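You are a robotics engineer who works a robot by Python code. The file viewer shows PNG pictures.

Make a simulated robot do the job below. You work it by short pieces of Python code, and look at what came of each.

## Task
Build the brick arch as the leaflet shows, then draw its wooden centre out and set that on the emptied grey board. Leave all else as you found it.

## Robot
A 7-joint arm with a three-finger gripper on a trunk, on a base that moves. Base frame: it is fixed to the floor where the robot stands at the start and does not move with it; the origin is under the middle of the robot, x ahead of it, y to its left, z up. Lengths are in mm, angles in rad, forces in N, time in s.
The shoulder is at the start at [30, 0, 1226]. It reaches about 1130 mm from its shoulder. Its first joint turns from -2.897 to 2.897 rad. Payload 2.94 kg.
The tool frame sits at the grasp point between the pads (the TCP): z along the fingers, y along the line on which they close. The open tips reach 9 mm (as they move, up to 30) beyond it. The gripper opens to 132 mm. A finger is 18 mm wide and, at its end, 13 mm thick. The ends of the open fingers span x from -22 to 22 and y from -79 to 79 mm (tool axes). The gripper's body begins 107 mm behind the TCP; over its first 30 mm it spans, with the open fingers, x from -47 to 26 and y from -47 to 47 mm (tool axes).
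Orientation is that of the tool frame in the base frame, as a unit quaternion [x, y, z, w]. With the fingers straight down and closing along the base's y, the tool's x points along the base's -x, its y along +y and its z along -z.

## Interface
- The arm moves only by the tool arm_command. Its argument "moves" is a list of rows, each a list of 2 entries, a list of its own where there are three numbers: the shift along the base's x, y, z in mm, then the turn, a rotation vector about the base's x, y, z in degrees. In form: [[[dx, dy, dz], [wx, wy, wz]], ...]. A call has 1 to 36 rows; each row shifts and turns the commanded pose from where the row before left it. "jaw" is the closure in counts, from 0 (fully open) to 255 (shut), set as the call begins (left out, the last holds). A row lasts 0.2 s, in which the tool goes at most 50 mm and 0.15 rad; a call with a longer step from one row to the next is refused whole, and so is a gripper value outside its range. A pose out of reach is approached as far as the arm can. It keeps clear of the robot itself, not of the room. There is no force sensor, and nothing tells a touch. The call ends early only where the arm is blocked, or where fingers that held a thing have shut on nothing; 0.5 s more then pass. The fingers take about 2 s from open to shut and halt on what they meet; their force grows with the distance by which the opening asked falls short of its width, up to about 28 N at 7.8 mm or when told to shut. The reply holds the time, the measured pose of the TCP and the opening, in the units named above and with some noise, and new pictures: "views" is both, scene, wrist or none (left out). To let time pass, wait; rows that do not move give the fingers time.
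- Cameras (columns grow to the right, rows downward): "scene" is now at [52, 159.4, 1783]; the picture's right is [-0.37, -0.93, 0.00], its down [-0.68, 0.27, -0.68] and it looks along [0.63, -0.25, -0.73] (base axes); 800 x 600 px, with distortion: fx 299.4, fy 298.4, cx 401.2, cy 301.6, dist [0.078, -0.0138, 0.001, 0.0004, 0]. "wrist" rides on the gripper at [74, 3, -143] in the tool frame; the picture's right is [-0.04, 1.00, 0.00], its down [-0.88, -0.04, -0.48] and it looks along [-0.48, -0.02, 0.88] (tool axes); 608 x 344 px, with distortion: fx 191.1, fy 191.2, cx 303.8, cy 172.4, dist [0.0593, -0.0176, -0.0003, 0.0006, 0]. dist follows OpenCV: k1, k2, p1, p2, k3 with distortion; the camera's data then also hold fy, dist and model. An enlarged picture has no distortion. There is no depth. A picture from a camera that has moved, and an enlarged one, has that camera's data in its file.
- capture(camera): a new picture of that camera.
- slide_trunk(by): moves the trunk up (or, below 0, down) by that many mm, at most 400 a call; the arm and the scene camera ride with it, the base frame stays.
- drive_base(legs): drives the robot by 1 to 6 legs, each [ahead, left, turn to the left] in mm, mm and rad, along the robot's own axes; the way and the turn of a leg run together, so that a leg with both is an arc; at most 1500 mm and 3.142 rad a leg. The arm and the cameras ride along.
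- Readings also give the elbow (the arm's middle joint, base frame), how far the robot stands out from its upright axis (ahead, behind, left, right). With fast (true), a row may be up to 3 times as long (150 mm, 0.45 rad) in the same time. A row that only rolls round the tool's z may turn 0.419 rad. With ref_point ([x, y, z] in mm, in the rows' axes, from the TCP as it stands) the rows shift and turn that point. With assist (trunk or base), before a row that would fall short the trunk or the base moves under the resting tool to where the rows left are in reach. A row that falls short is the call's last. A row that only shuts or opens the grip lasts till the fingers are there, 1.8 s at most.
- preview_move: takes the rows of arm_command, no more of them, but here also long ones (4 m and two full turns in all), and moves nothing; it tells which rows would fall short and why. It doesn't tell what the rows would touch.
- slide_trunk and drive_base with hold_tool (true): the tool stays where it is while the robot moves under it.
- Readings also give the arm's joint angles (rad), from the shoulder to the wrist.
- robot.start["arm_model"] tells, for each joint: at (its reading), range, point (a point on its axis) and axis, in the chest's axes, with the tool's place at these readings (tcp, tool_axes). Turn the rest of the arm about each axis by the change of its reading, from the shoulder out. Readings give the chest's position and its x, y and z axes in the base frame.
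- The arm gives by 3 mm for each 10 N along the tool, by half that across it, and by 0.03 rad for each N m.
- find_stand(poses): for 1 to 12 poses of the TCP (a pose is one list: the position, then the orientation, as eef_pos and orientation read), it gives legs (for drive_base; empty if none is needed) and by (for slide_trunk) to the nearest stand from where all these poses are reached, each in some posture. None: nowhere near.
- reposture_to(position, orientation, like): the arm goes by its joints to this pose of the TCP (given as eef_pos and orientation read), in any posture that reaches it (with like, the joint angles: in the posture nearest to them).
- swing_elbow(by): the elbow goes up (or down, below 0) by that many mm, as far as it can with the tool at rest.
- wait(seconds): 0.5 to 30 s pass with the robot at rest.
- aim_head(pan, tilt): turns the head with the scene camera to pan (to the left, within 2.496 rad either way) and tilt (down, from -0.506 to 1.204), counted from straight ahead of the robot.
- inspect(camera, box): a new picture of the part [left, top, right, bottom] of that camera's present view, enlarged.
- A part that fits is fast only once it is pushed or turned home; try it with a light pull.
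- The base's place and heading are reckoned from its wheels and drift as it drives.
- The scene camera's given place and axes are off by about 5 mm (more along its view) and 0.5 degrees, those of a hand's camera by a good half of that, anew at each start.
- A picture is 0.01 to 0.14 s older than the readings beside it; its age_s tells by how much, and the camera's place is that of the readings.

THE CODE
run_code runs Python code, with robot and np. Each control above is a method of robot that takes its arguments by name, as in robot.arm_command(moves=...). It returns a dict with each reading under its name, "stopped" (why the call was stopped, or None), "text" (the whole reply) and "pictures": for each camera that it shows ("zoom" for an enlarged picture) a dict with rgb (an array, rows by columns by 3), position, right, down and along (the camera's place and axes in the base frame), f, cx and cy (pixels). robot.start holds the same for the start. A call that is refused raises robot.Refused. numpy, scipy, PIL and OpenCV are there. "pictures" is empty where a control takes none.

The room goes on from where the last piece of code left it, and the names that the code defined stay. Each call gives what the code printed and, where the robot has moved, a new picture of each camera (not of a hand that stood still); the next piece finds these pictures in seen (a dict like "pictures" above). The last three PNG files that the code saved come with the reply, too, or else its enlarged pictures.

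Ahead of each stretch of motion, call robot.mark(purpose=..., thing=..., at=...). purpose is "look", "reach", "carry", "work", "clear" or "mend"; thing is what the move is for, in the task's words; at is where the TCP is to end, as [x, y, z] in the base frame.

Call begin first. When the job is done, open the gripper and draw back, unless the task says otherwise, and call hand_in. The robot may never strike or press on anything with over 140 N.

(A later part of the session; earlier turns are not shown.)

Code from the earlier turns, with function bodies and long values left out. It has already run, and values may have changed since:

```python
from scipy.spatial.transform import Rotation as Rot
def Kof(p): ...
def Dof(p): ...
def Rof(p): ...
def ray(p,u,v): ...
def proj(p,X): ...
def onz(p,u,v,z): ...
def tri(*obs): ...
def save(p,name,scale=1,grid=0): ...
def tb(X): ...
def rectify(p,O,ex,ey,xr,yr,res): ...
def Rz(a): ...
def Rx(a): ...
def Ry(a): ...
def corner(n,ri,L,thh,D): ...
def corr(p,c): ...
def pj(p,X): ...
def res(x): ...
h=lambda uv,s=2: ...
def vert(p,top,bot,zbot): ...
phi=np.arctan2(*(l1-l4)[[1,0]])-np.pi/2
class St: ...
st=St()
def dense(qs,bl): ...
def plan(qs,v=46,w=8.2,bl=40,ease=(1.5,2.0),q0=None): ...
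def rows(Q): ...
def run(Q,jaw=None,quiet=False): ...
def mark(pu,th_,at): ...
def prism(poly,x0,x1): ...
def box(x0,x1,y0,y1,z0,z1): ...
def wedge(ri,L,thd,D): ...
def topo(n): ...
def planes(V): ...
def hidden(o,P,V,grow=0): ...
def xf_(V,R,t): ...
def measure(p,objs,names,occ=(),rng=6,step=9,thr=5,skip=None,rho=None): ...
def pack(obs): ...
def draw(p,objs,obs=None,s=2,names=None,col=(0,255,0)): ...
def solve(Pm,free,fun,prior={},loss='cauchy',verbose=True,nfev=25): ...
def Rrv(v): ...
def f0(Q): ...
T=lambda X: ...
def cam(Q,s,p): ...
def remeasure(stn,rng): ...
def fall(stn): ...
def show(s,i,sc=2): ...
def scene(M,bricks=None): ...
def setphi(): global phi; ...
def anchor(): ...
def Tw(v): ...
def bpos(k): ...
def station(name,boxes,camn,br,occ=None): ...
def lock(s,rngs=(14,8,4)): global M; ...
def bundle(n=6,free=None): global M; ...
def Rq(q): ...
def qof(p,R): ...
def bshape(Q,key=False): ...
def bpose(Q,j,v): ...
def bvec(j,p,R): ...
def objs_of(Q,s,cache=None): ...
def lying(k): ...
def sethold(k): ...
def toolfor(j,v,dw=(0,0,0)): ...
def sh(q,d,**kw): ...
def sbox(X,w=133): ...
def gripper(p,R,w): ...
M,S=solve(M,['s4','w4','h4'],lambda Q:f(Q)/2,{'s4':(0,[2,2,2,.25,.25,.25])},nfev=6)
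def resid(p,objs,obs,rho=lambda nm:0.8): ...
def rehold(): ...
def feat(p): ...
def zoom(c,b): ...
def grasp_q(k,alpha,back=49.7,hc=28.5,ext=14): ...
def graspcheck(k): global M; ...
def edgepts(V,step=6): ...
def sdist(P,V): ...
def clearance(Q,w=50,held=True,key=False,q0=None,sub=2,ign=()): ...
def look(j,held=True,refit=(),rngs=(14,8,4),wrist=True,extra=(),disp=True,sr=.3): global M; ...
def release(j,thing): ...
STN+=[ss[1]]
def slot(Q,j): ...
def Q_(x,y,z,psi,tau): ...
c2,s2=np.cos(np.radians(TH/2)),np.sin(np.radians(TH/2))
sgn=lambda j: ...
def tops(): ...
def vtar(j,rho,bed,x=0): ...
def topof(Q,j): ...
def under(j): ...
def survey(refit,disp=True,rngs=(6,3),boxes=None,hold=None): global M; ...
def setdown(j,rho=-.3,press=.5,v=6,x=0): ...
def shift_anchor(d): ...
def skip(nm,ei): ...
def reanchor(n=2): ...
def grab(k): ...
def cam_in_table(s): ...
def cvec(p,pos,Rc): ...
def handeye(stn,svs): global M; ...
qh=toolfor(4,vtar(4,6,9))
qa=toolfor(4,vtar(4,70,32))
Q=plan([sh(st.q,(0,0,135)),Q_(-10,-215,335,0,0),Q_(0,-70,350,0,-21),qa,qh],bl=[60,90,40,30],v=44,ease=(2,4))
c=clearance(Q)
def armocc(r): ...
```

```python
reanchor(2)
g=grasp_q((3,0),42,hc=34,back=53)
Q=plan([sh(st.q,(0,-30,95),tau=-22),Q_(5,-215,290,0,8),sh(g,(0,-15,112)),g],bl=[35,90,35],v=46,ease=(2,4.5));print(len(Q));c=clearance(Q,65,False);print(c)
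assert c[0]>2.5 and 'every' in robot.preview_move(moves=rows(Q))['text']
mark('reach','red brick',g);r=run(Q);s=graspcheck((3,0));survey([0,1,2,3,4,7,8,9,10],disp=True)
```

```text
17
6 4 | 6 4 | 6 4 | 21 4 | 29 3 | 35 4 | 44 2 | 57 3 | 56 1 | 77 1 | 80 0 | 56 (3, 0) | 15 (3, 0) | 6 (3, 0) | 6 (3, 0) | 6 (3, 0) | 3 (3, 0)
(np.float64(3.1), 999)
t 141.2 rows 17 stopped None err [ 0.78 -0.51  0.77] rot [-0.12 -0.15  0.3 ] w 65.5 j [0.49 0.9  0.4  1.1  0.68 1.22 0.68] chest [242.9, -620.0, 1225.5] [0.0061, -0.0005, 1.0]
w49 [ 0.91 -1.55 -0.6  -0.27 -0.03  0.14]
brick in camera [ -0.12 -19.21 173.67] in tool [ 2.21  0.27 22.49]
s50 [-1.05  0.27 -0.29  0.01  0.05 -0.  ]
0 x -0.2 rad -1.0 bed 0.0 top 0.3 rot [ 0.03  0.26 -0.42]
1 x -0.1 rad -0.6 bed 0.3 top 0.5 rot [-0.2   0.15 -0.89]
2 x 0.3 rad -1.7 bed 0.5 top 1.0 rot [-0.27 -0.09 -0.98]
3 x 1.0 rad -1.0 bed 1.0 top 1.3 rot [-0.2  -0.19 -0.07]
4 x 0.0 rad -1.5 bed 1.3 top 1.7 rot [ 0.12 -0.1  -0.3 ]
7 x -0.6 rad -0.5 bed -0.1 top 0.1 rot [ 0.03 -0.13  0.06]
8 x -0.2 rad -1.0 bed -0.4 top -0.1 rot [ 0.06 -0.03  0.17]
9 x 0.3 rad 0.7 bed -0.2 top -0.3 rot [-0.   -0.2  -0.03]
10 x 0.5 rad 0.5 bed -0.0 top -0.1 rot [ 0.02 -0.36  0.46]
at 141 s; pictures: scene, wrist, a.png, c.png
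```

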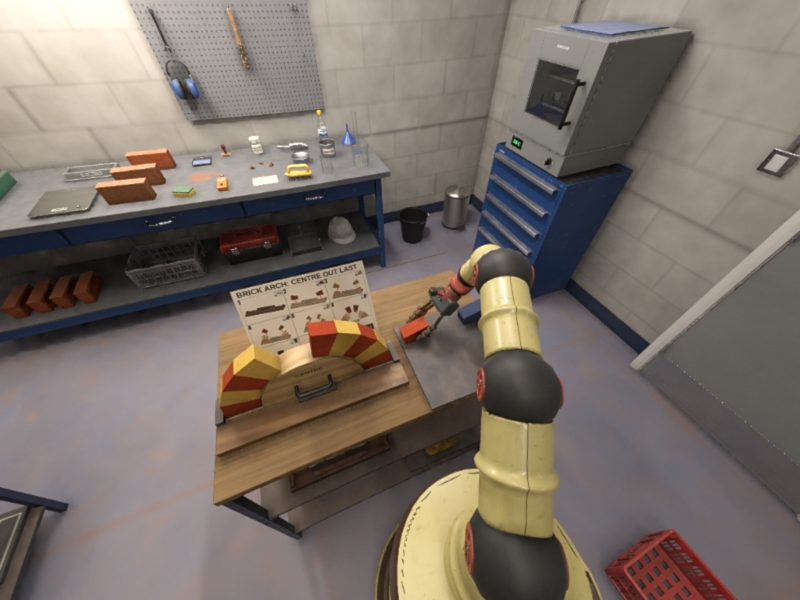

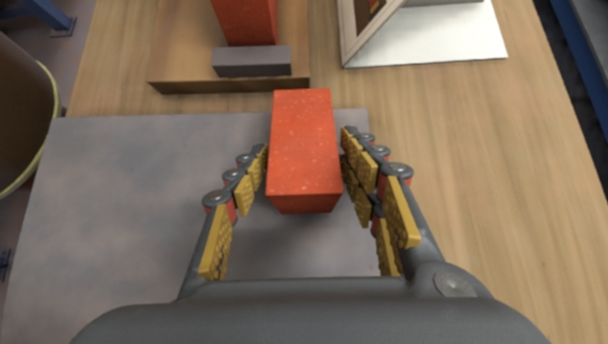

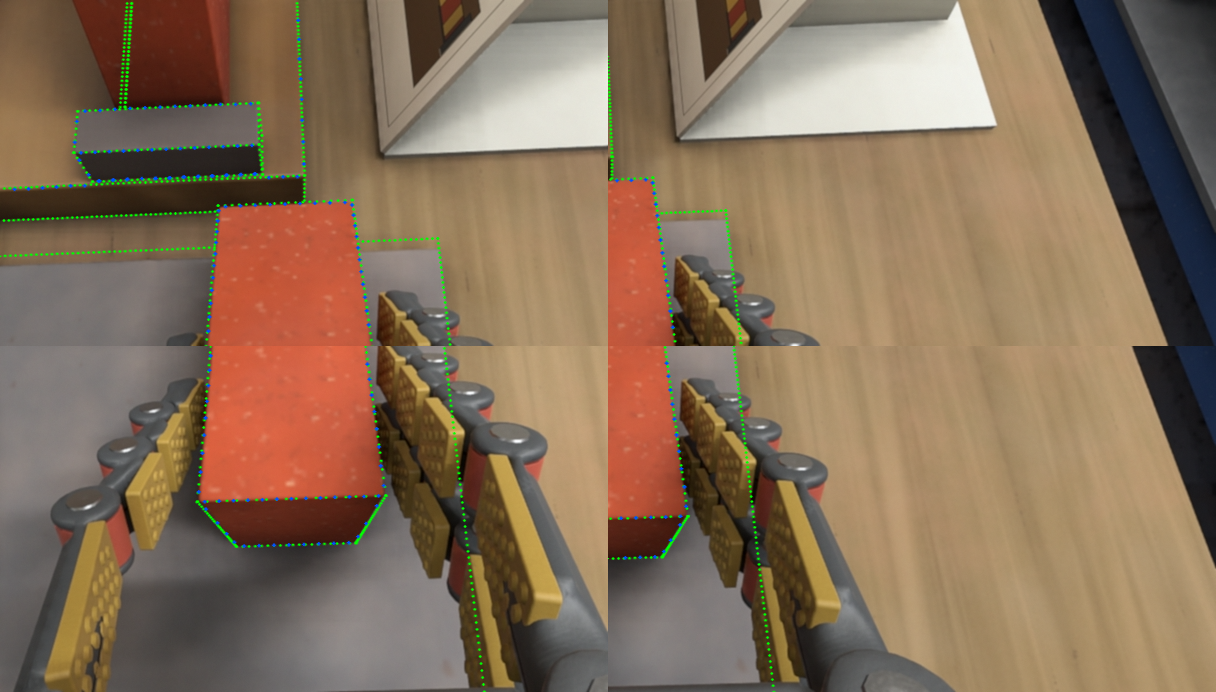

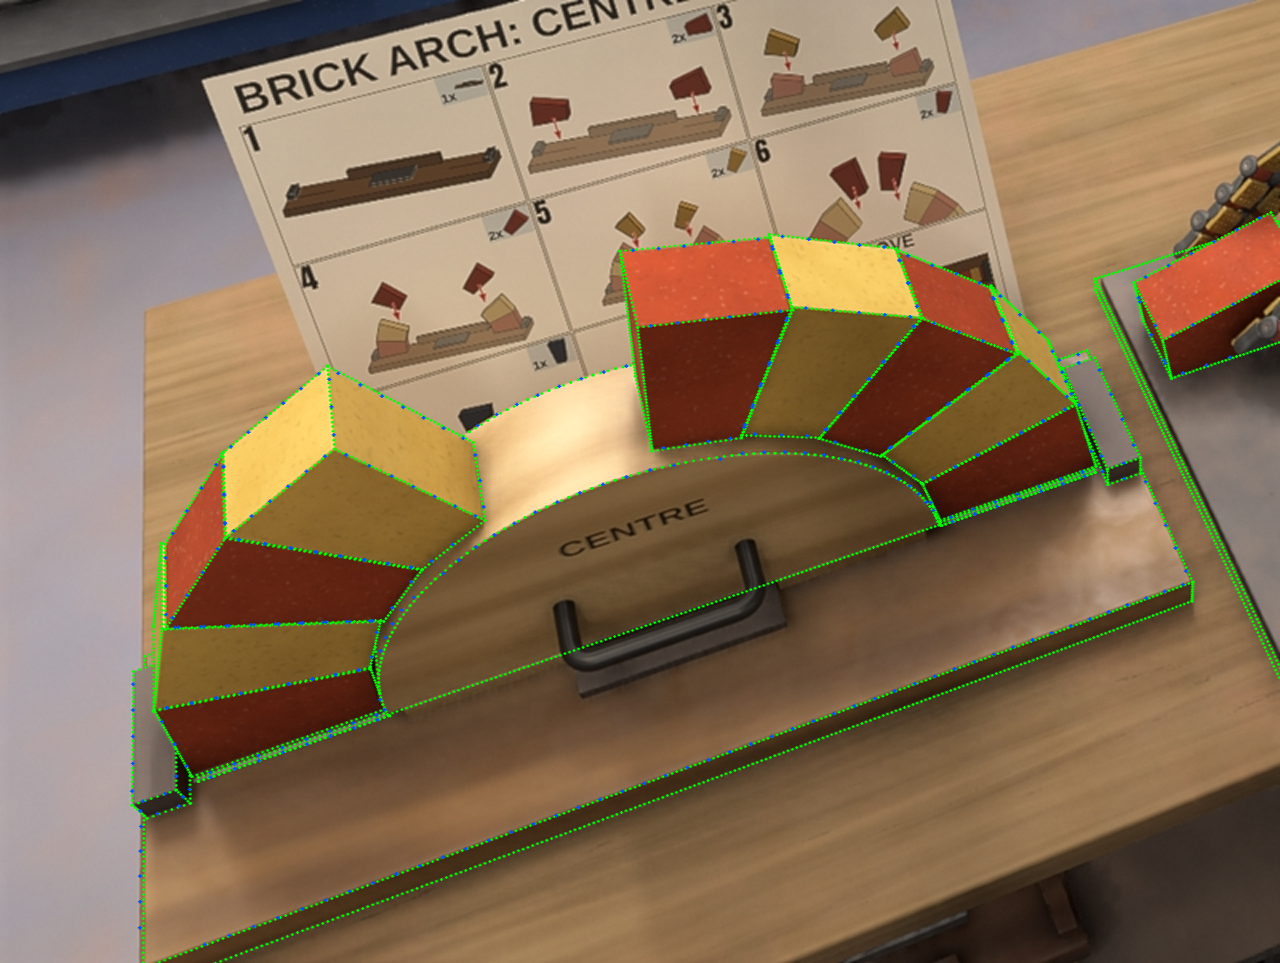

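```python
STN.append(st.gs);grab((3,0))
qh=toolfor(6,vtar(6,7,10));qa=toolfor(6,vtar(6,75,32))
Q=plan([sh(st.q,(-8,0,70)),Q_(-10,-250,345,62,12),Q_(0,20,372,160,-20),qa,qh],bl=[40,110,55,30],v=46,ease=(2,4));print(len(Q));c=clearance(Q);print(c)
assert min(c)>3 and 'every' in robot.preview_move(moves=rows(Q))['text']
mark('carry','red brick',toolfor(6,np.zeros(6)));r=run(Q);ss=look(6)
```

```text
t 142.6 rows 1 stopped None err [ 0.97 -0.03  0.87] rot [-0.03 -0.02  0.17] w 50.1 j [0.49 0.9  0.4  1.1  0.68 1.23 0.69] chest [243.4, -619.8, 1225.4] [0.0066, -0.0003, 1.0]
29
13 board / 6 board | 36 board / 30 board | 72 stopR / 41 stopR | 74 2 / 52 2 | 68 0 / 45 0 | 73 0 / 46 2 | 66 3 / 52 2 | 64 1 / 50 1 | 73 1 / 48 1 | 71 4 / 57 3 | 72 4 / 60 2 | 70 2 / 55 2 | 71 2 / 47 2 | 78 2 / 48 4 | 70 3 / 46 4 | 60 3 / 39 3 | 59 3 / 29 3 | 60 3 / 31 3 | 66 3 / 30 4 | 64 3 / 26 4 | 62 4 / 24 4 | 56 4 / 24 4 | 53 4 / 26 4 | 50 4 / 27 4 | 52 7 / 38 4 | 34 7 / 28 7 | 24 7 / 18 7 | 18 7 / 12 7 | 16 7 / 8 cen
(np.float64(12.6), np.float64(8.4))
t 149.2 rows 29 stopped None err [1.   2.84 1.71] rot [-0.07  0.17  0.04] w 49.7 j [-0.3   0.3   0.47  1.44  0.52  0.87 -1.6 ] chest [240.6, -613.0, 1225.9] [0.0048, 0.0037, 1.0]
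n 1118 med 0.21 out 0.01
s51 [-1.29  0.5  -0.46  0.02  0.07  0.  ] [0.43 0.43 0.34 0.03 0.03 0.01] 
w51 [-1.07 -0.43  0.83 -0.    0.15  0.09] [0.03 0.07 0.06 0.05 0.02 0.04] 
h51 [ 0.31 -4.66  9.3   0.02  0.28  0.04] [0.07 0.08 0.11 0.08 0.06 0.09] ('was', array([-0.17, -5.43,  9.47, -0.52,  0.08, -0.08]))
held offset (table axes) [ 0.31 -1.85 10.24] in-hand change [ 0.13  0.58 -0.04 -0.52  0.05  0.06]
at 149 s; pictures: scene, wrist, a.png, b.png
```

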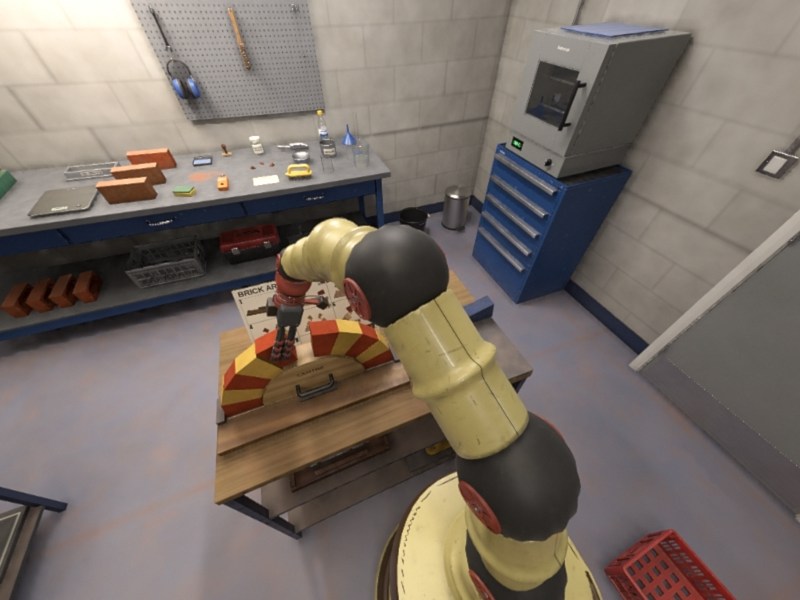

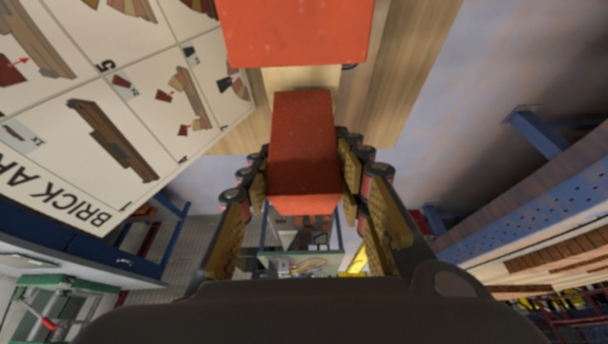

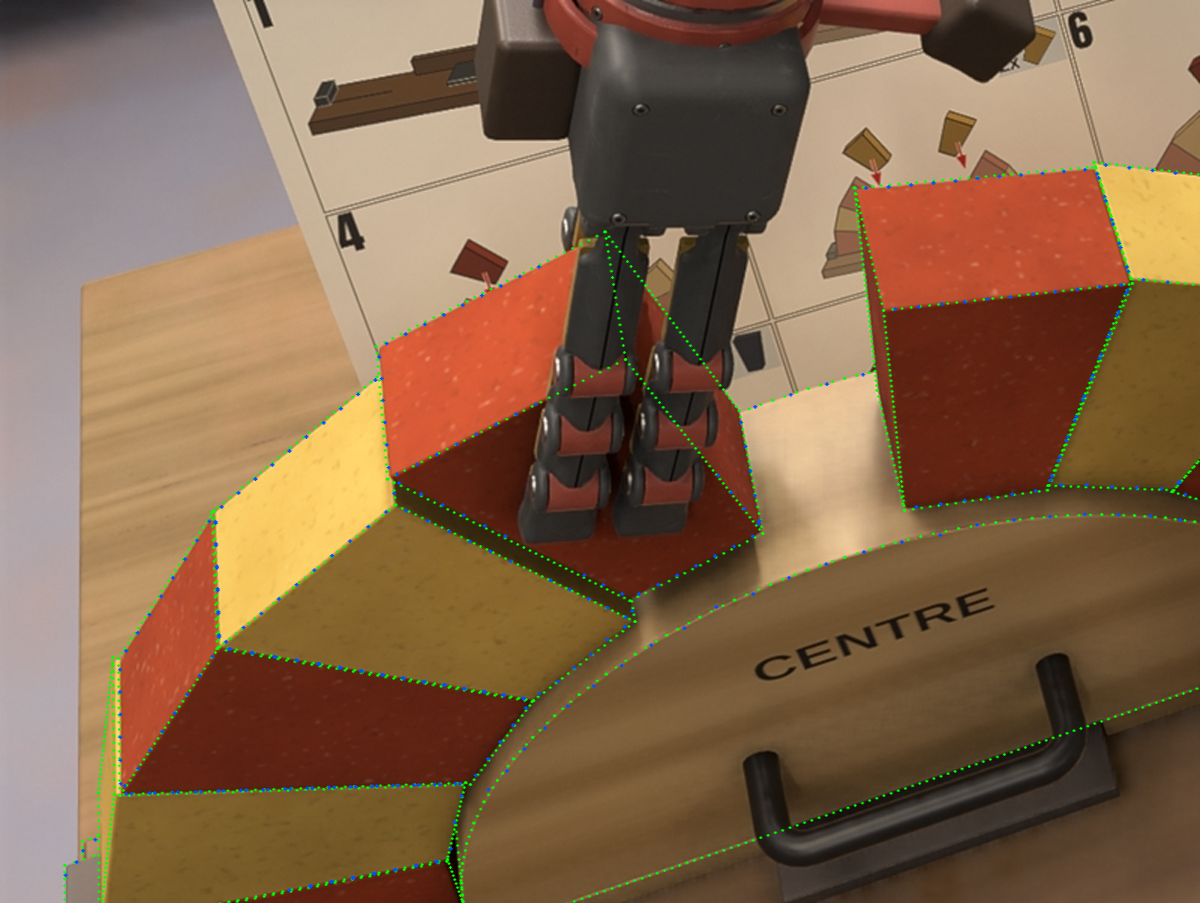

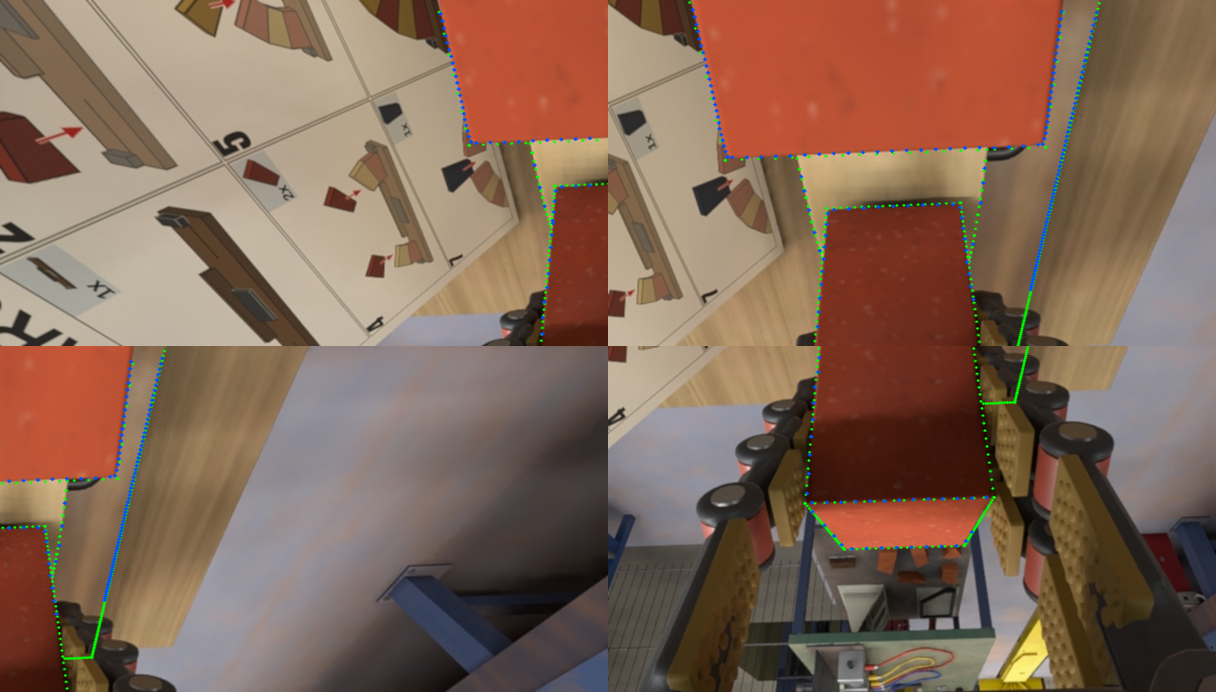

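```python
STN.append(st.ss[1])
if setdown(6,rho=-.6,press=.6,x=0):
    release(6,'red brick');look(6,held=False,refit=[6]);tops()
```

```text
t 150.9 rows 4 stopped None err [0.35 1.62 0.35] rot [ 0.06 -0.08  0.06] w 49.7 j [-0.3   0.31  0.47  1.46  0.53  0.84 -1.62] chest [240.7, -613.1, 1225.9] [0.0049, 0.0036, 1.0]
n 1102 med 0.18 out 0.03
s52 [-1.39  0.5  -0.46  0.02  0.06 -0.  ] [0.45 0.44 0.35 0.03 0.03 0.01] 
w52 [-0.04 -0.92 -0.35 -0.62  0.1   0.15] [0.02 0.08 0.06 0.06 0.03 0.04] 
h52 [ 0.42 -3.16 -0.92  1.05 -0.21 -0.17] [0.08 0.14 0.13 0.09 0.07 0.09] ('was', array([ 0.85, -4.32, -2.36, -0.3 , -0.43, -0.2 ]))
held offset (table axes) [ 0.42 -3.29  0.01] in-hand change [ 0.19  0.78  0.71 -0.71  0.05  0.07]
==> x 0.4 rad -0.9 gap 2.9 [ 1.05 -0.21 -0.17]
at 151 s; pictures: scene, wrist, a.png, b.png
```

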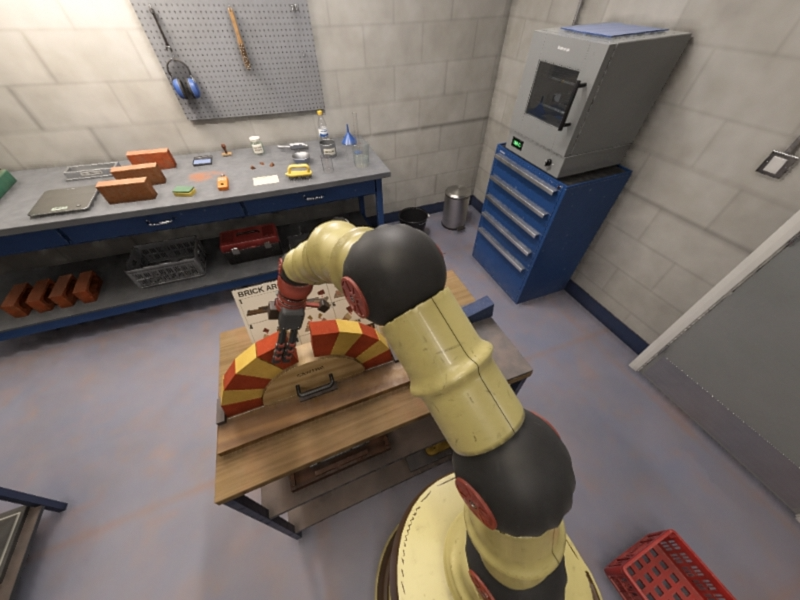

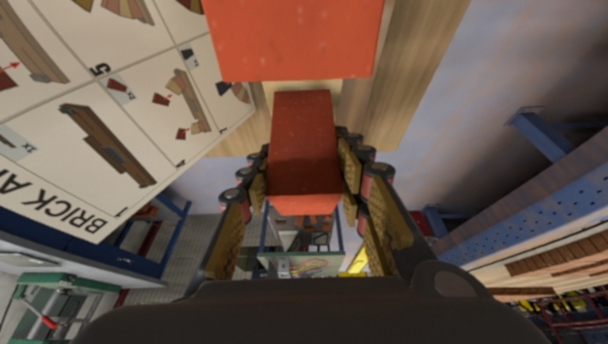

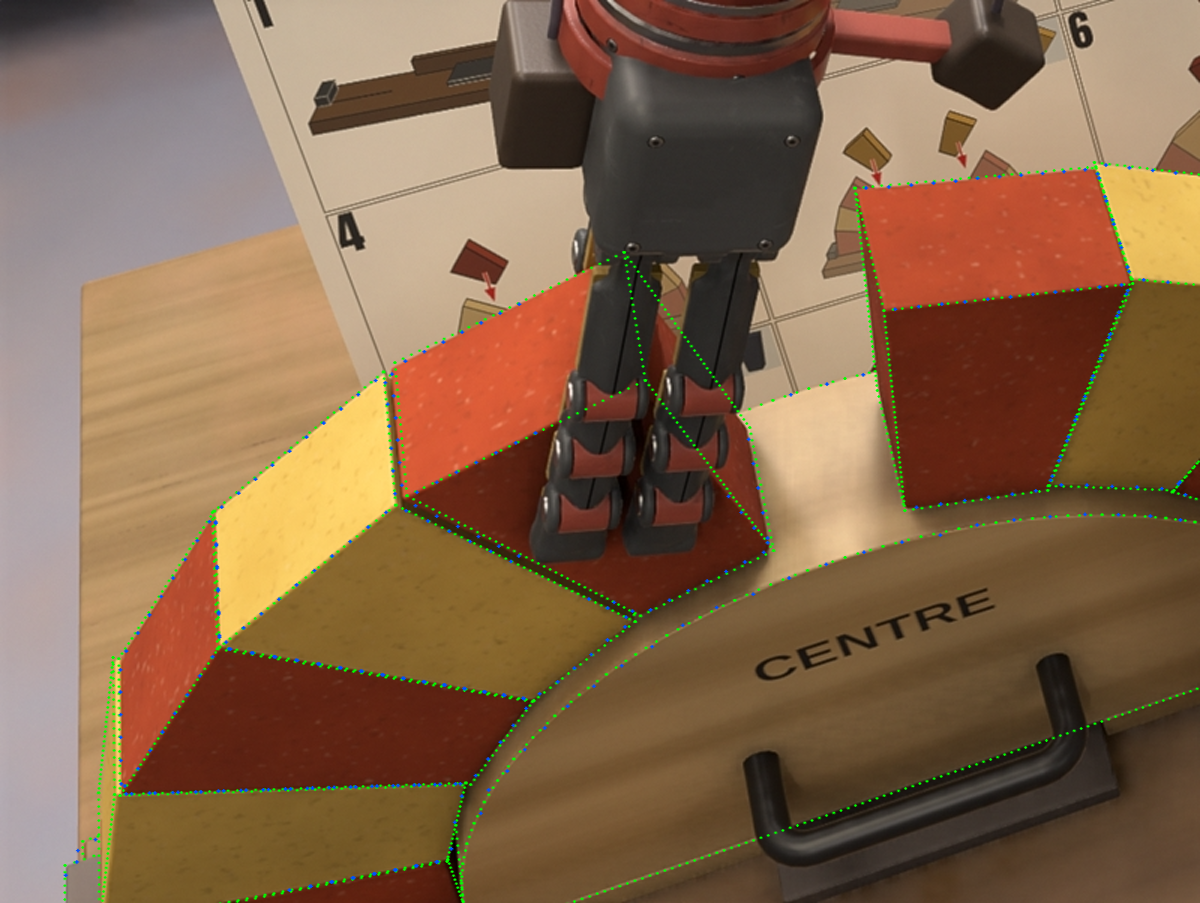

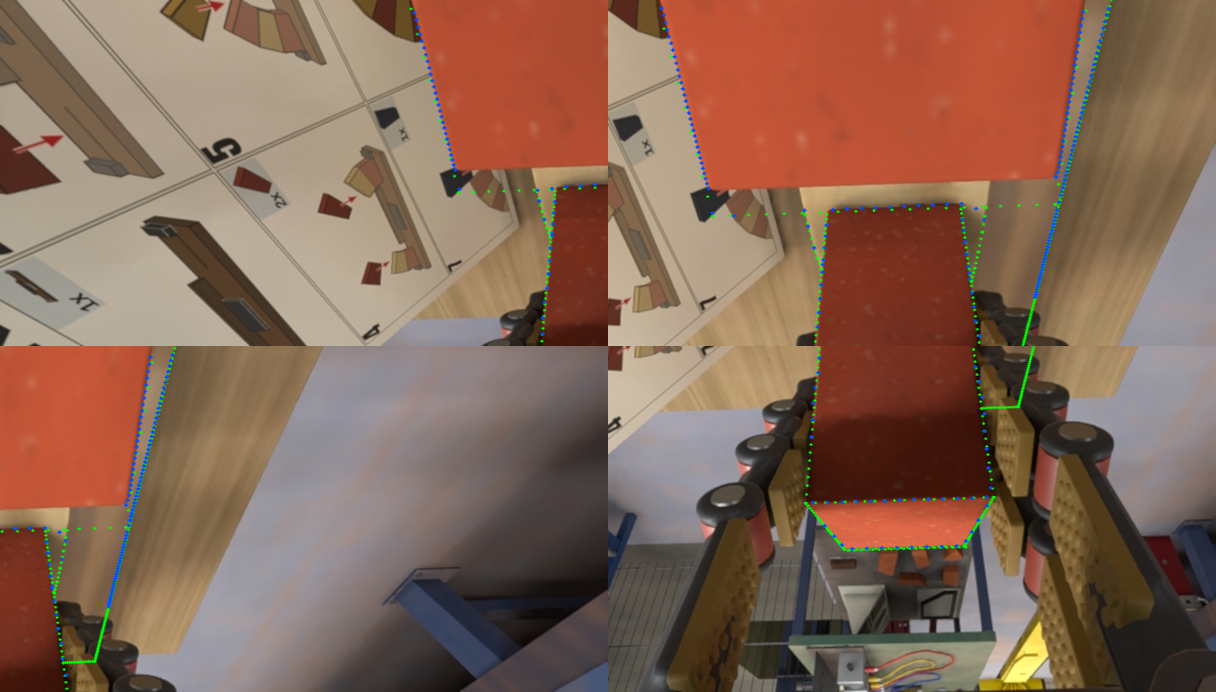

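```python
def scenefit(j,rngs=(8,4,3)):
    global M
    s=st.ss[0];k=st.fr[0]
    for rng in rngs:
        remeasure([s],rng);f=fall([s]);m=M[k].copy();m[3]=0
        M,S=solve(M,[s['k'],k],f,{s['k']:(0,[1,1,1,.1,.1,.1]),k:(m,[.2,4,2,1,.3,.3])},verbose=False,nfev=6)
    print(M[k],S[k]);p,R=bpose(M,j,M[k]);st.held=(p,R if j<=5 else R@Rz(np.pi))
scenefit(6)
save(zoom('scene',sbox(slot(M,6)[0],66)),'a.png',1.5)
```

```text
[ 0.26 -0.45 -0.39 -1.86 -0.25 -0.5 ] [0.2  0.17 0.26 0.16 0.14 0.22]
at 151 s; pictures: a.png
```

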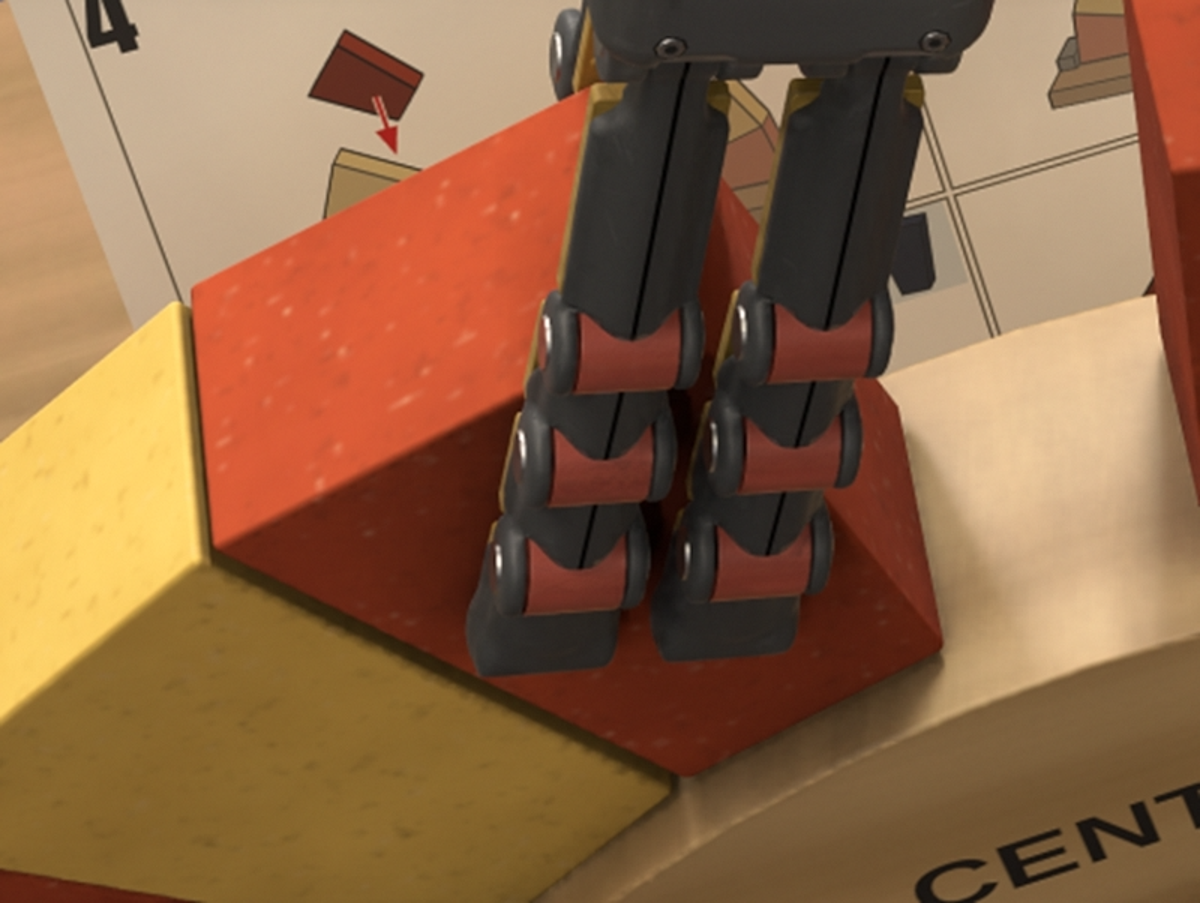

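```python
Rs=slot(M,6)[1];q=st.q.copy();q[:3]+=Rs@[0,2.2,.5]
r=run([q])
save(zoom('scene',sbox(slot(M,6)[0],66)),'c.png',1.5)
ss=look(6,rngs=(34,20,10,4),disp=True)
```

```text
t 151.5 rows 1 stopped None err [ 1.76  1.95 -1.21] rot [-0.05 -0.17  0.11] w 49.7 j [-0.3   0.31  0.47  1.45  0.53  0.84 -1.62] chest [240.8, -613.0, 1225.9] [0.0049, 0.0037, 1.0]
n 1143 med 0.2 out 0.01
s53 [-1.45  0.47 -0.37  0.02  0.06 -0.01] [0.45 0.43 0.34 0.03 0.03 0.01] 
w53 [-0.59 -0.02 -0.38 -0.04  0.13 -0.  ] [0.02 0.04 0.03 0.03 0.02 0.03] 
h53 [ 0.55  0.29 -0.83  0.16 -0.18 -0.02] [0.07 0.09 0.08 0.08 0.06 0.09] ('was', array([ 0.5 ,  0.25, -1.58, -0.4 , -0.34, -0.19]))
held offset (table axes) [ 0.55  0.04 -0.87] in-hand change [ 0.16  0.6   0.13 -0.5   0.1   0.09]
at 151 s; pictures: scene, wrist, c.png, a.png, b.png
```

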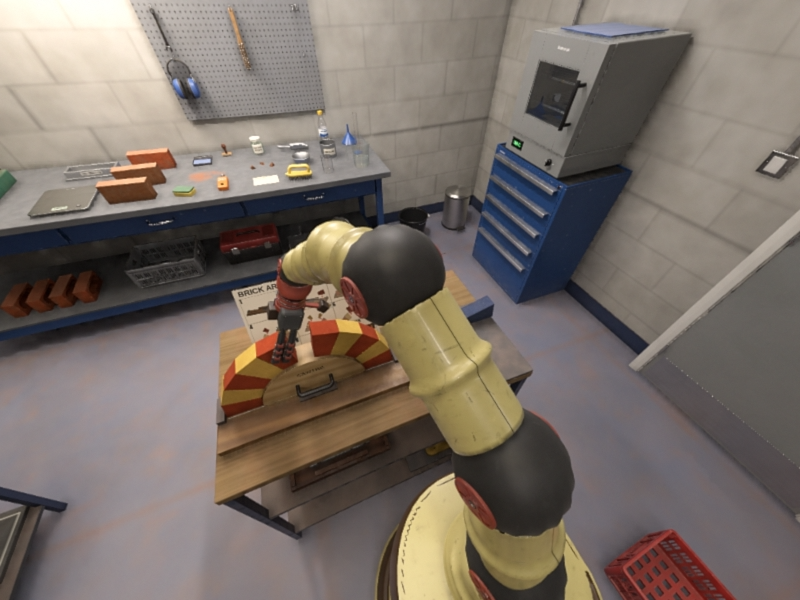

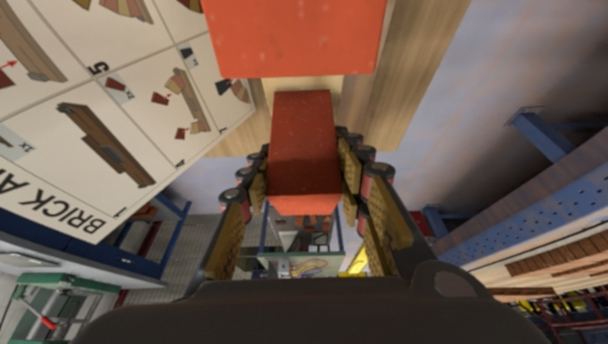

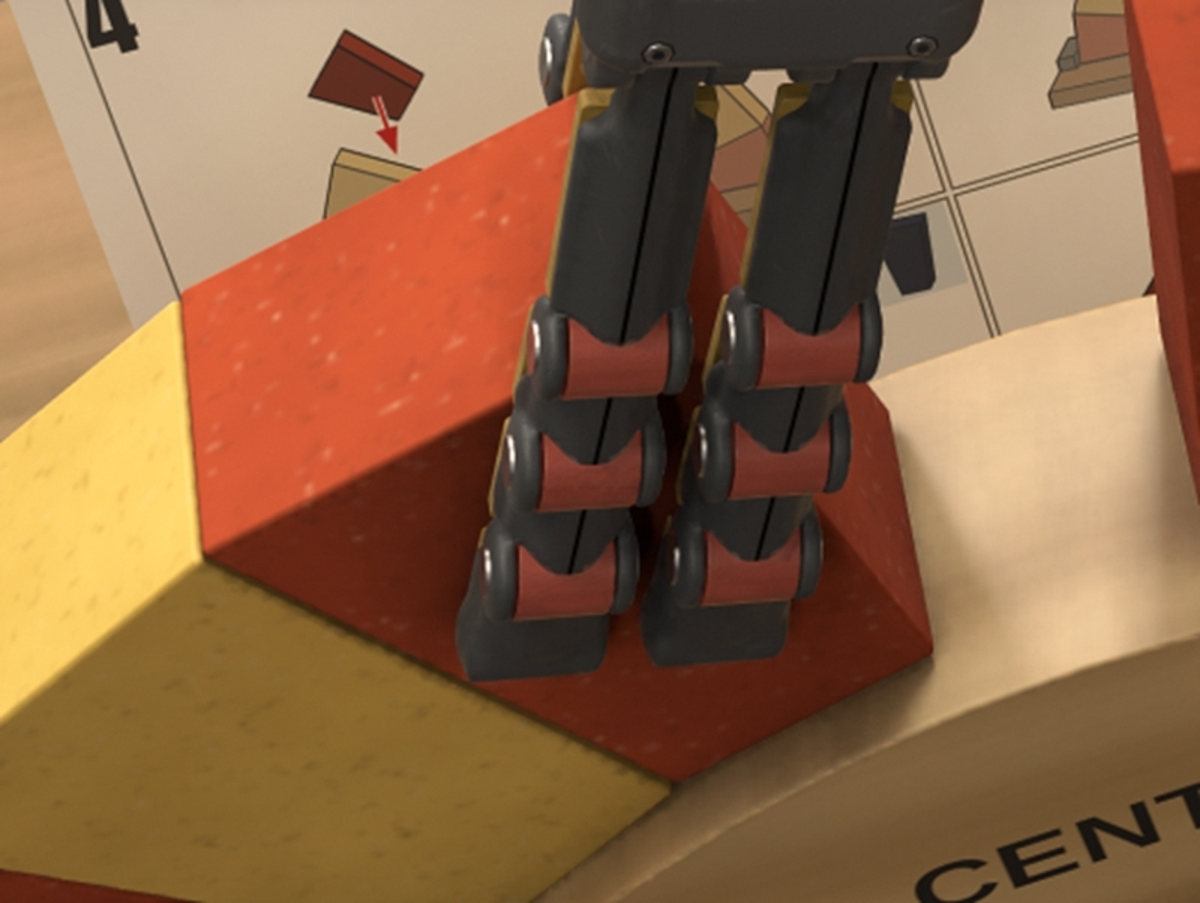

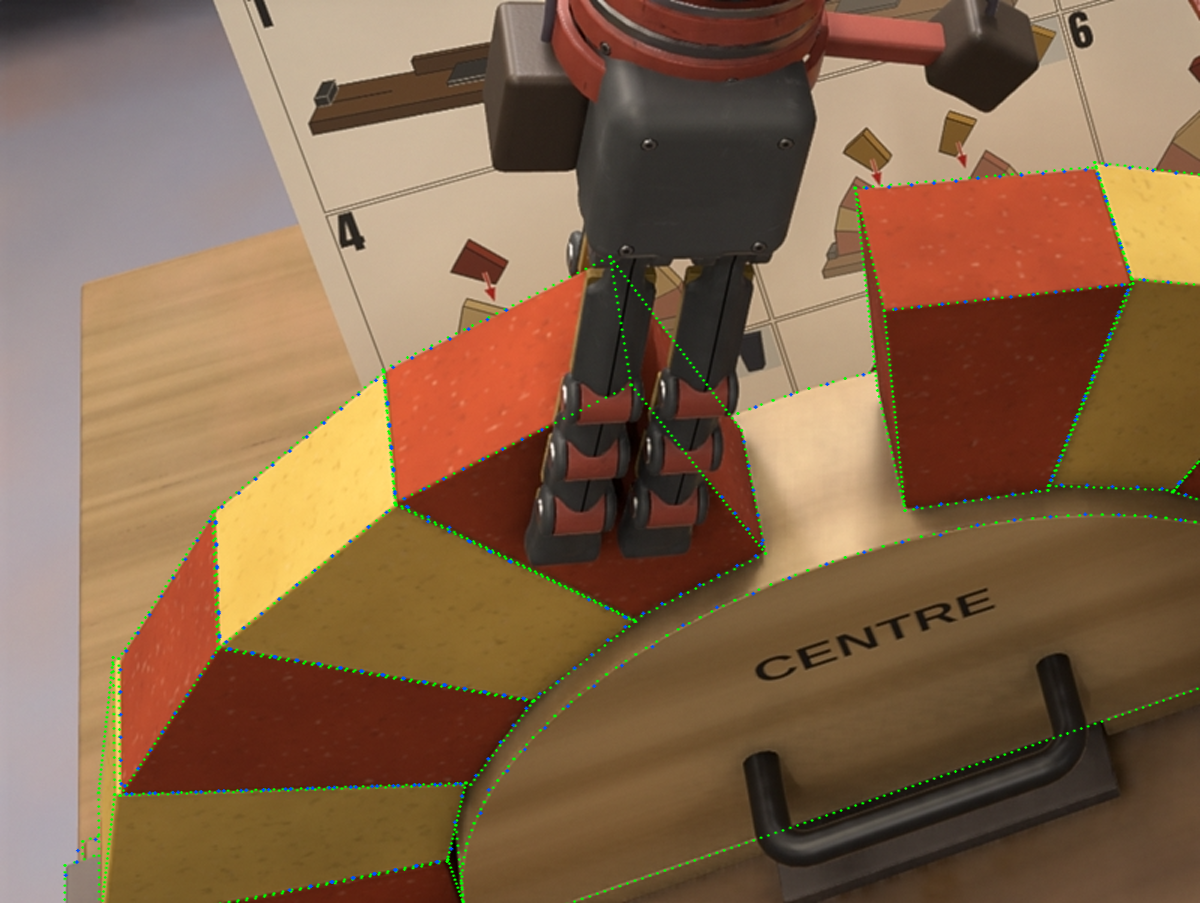

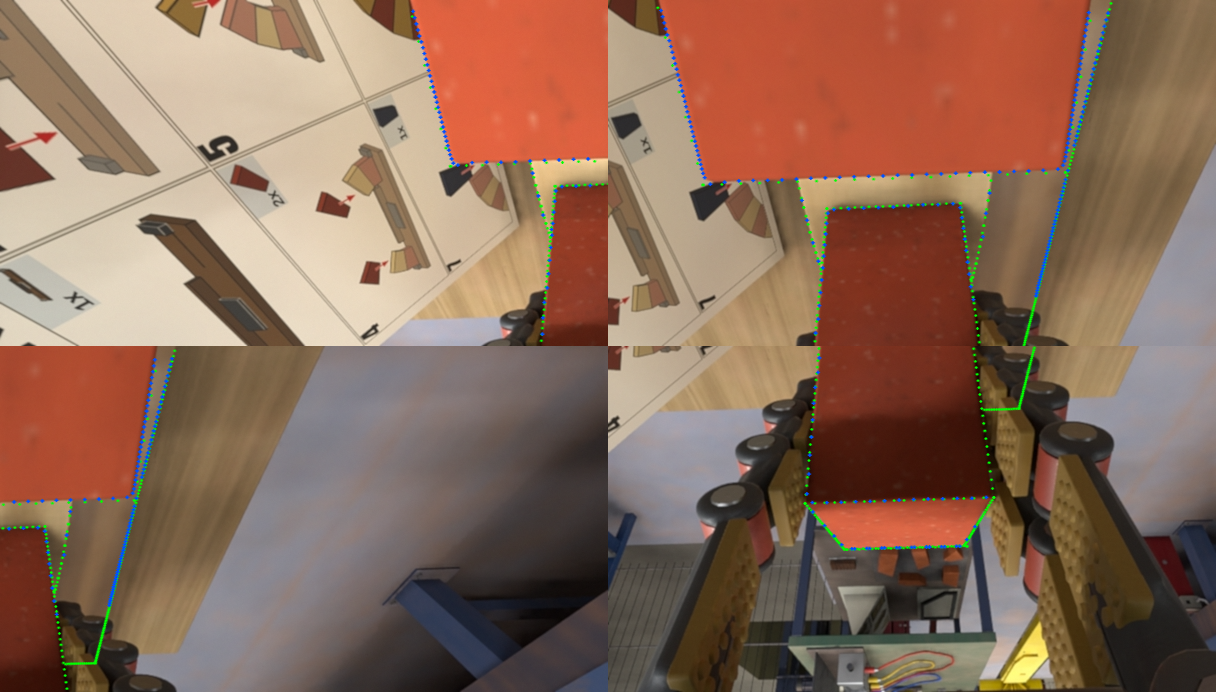

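```python
release(6,'red brick');look(6,held=False,refit=[6],rngs=(34,20,10,4));tops()
print('keystone will wedge at',(topof(M,4)+topof(M,6))/(2*s2))
def quat(q):return [float(a) for a in Rot.from_matrix(Rq(q)).as_quat()]
gk=grasp_q((3,2),72,back=49.2,hc=32,ext=29)
p,R=lying((3,2));Hs=st.H;st.H=(Rq(gk).T@(p-gk[:3]),Rq(gk).T@R);qk=toolfor(5,np.zeros(6));print(T(gk[:3]),T(qk[:3]),qk[3:])
print(robot.find_stand(poses=[[*map(float,q[:3]),*quat(q)] for q in (gk,sh(gk,(0,0,110)),qk,sh(qk,(0,0,130)))])['text'])
```

```text
t 152.2 rows 1 stopped None err [0.44 2.51 0.89] rot [-0.05 -0.17  0.11] w 65.7 j [-0.3   0.32  0.47  1.45  0.53  0.84 -1.61] chest [241.0, -614.1, 1225.4] [0.0043, 0.0034, 1.0]
n 1075 med 0.2 out 0.02
s54 [-1.44  0.5  -0.56  0.02  0.07 -0.  ] [0.44 0.44 0.34 0.03 0.03 0.01] 
w54 [-0.67  1.63  0.87 -0.16  0.16  0.03] [0.02 0.04 0.03 0.03 0.02 0.04] 
b6_54 [ 0.85  0.79 -0.96  0.29  0.08  0.27] [0.07 0.09 0.09 0.08 0.07 0.14] ('was', array([ 0.55,  0.29, -0.83,  0.  , -0.18,  0.  ]))
0 x -0.2 rad -1.0 bed 0.0 top 0.3 rot [ 0.03  0.26 -0.42]
1 x -0.1 rad -0.6 bed 0.3 top 0.5 rot [-0.2   0.15 -0.89]
2 x 0.3 rad -1.7 bed 0.5 top 1.0 rot [-0.27 -0.09 -0.98]
3 x 1.0 rad -1.0 bed 1.0 top 1.3 rot [-0.2  -0.19 -0.07]
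4 x 0.0 rad -1.5 bed 1.3 top 1.7 rot [ 0.12 -0.1  -0.3 ]
6 x 0.9 rad -1.0 bed -0.9 top -0.6 rot [0.29 0.08 0.27]
7 x -0.6 rad -0.5 bed -0.1 top 0.1 rot [ 0.03 -0.13  0.06]
8 x -0.2 rad -1.0 bed -0.4 top -0.1 rot [ 0.06 -0.03  0.17]
9 x 0.3 rad 0.7 bed -0.2 top -0.3 rot [-0.   -0.2  -0.03]
10 x 0.5 rad 0.5 bed -0.0 top -0.1 rot [ 0.02 -0.36  0.46]
keystone will wedge at 3.6064381318144396
[  50.99 -654.87   29.73] [ -0.     6.5  242.69] [ 0.   -9.82  0.  ]
legs: [[75.0, -150.0, 0.0]]
by: 0.0
at 152 s; pictures: scene, wrist, a.png, b.png
```

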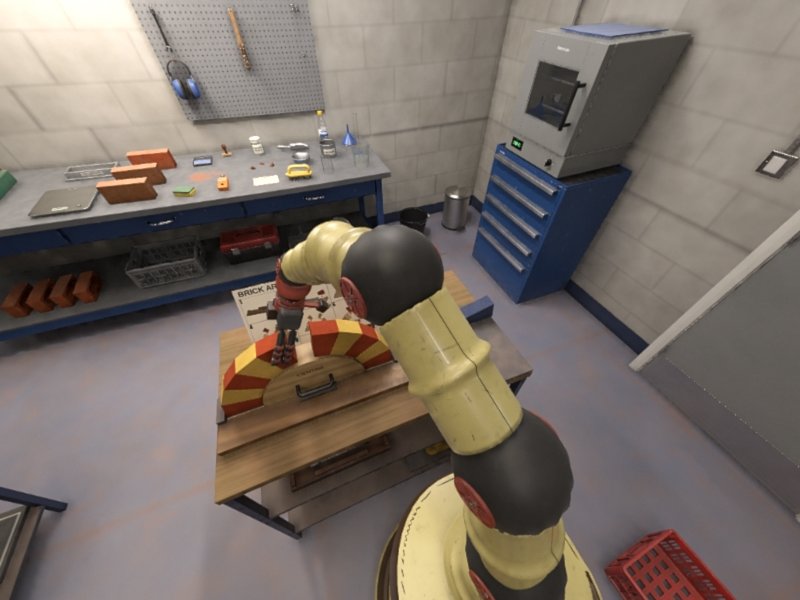

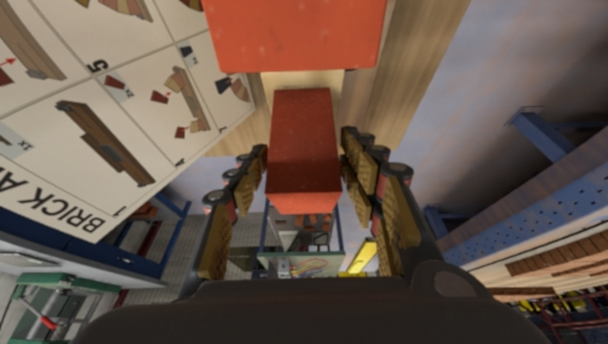

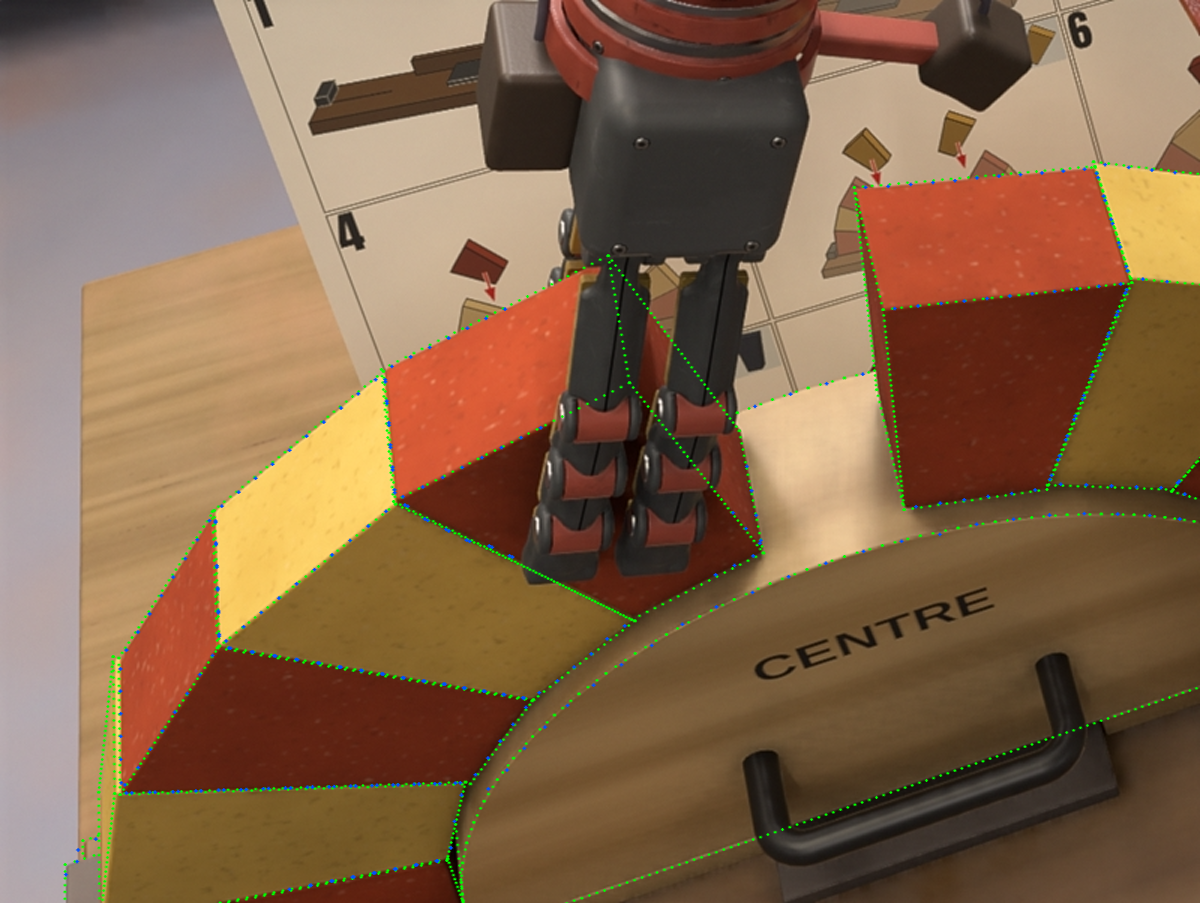

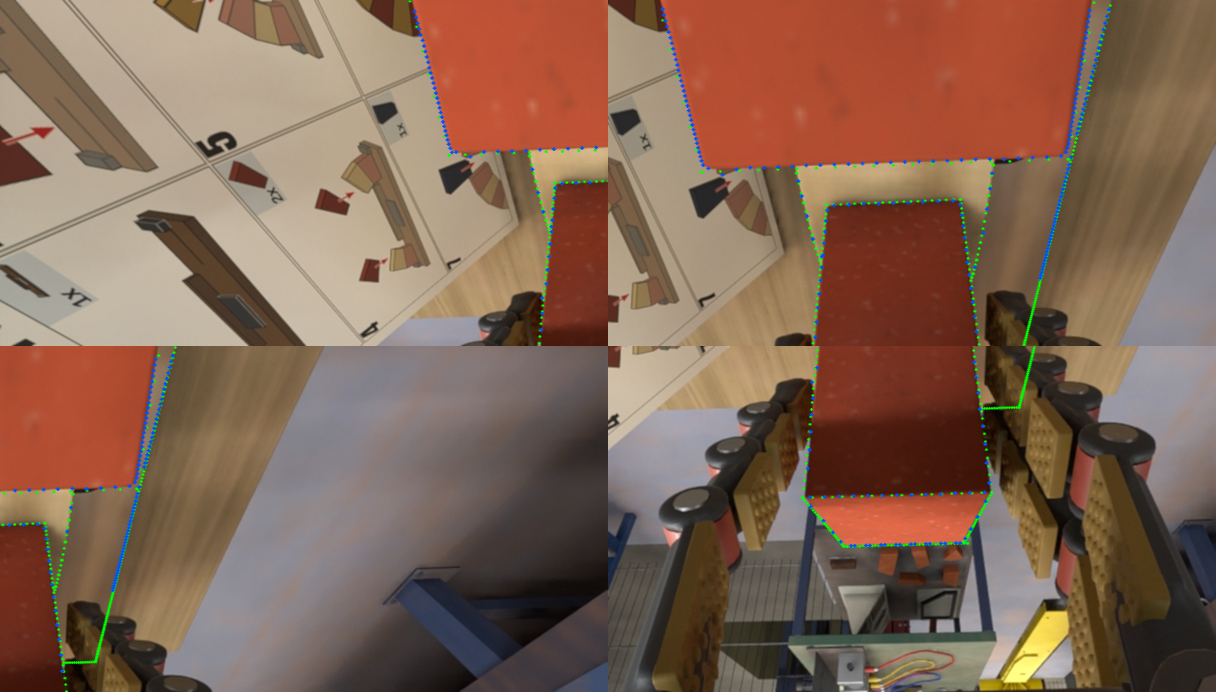

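```python
pa=cam(M,STN[2],STN[2]['v'][1]);pb=cam(M,STN[1],STN[1]['v'][5])
def onx(p,uv,xx):
    o,d=ray(p,*uv);o=T(o);d=Rz(phi).T@d;return o+d*(xx-o[0])/d[0]
print('leg roots',onx(pa,h((591,731)),-33.9),onx(pa,h((637,722)),-33.9),onx(pa,h((981,600)),-33.9),onx(pa,h((1024,591)),-33.9))
def pl_(p,uv):
    o,d=ray(p,*uv);o=T(o);d=Rz(phi).T@d;n=np.array([d[2],-d[0]]);n/=np.linalg.norm(n);return n,n@o[[0,2]]
rows_=[pl_(pa,h((840,789))),pl_(pb,h((480,937-692)))]
print('bar x,z',np.linalg.solve([a for a,b in rows_],[b for a,b in rows_]))
DB=np.array([20,-220,0.])
def pose7(p,R):return [*map(float,p),*map(float,Rot.from_matrix(R).as_quat())]
def Rhandle(pitch):
    a=np.radians(pitch);z=np.array([np.cos(a),0,-np.sin(a)]);xx=np.array([0,1.,0]);return Rz(phi)@np.c_[xx,np.cross(z,xx),z]
off=-Rz(phi)@DB
P=[pose7(q[:3]+off,Rq(q)) for q in (gk,sh(gk,(0,0,115)),qk,sh(qk,(0,0,130)),Q_(-95,0,140,0,0),Q_(-50,-510,130,0,0))]+[pose7(Tw([xx,0,58])+off,Rhandle(40)) for xx in(-75,-175,-230)]
print(robot.find_stand(poses=P)['text'])
```

```text
leg roots [-33.9   55.08  62.46] [-33.9   44.3   59.55] [-33.9  -44.79  62.49] [-33.9  -55.69  59.98]
bar x,z [-72.48  61.38]
legs: [[75.0, 0.0, 0.0]]
by: 0.0
at 152 s; pictures: scene, wrist
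```

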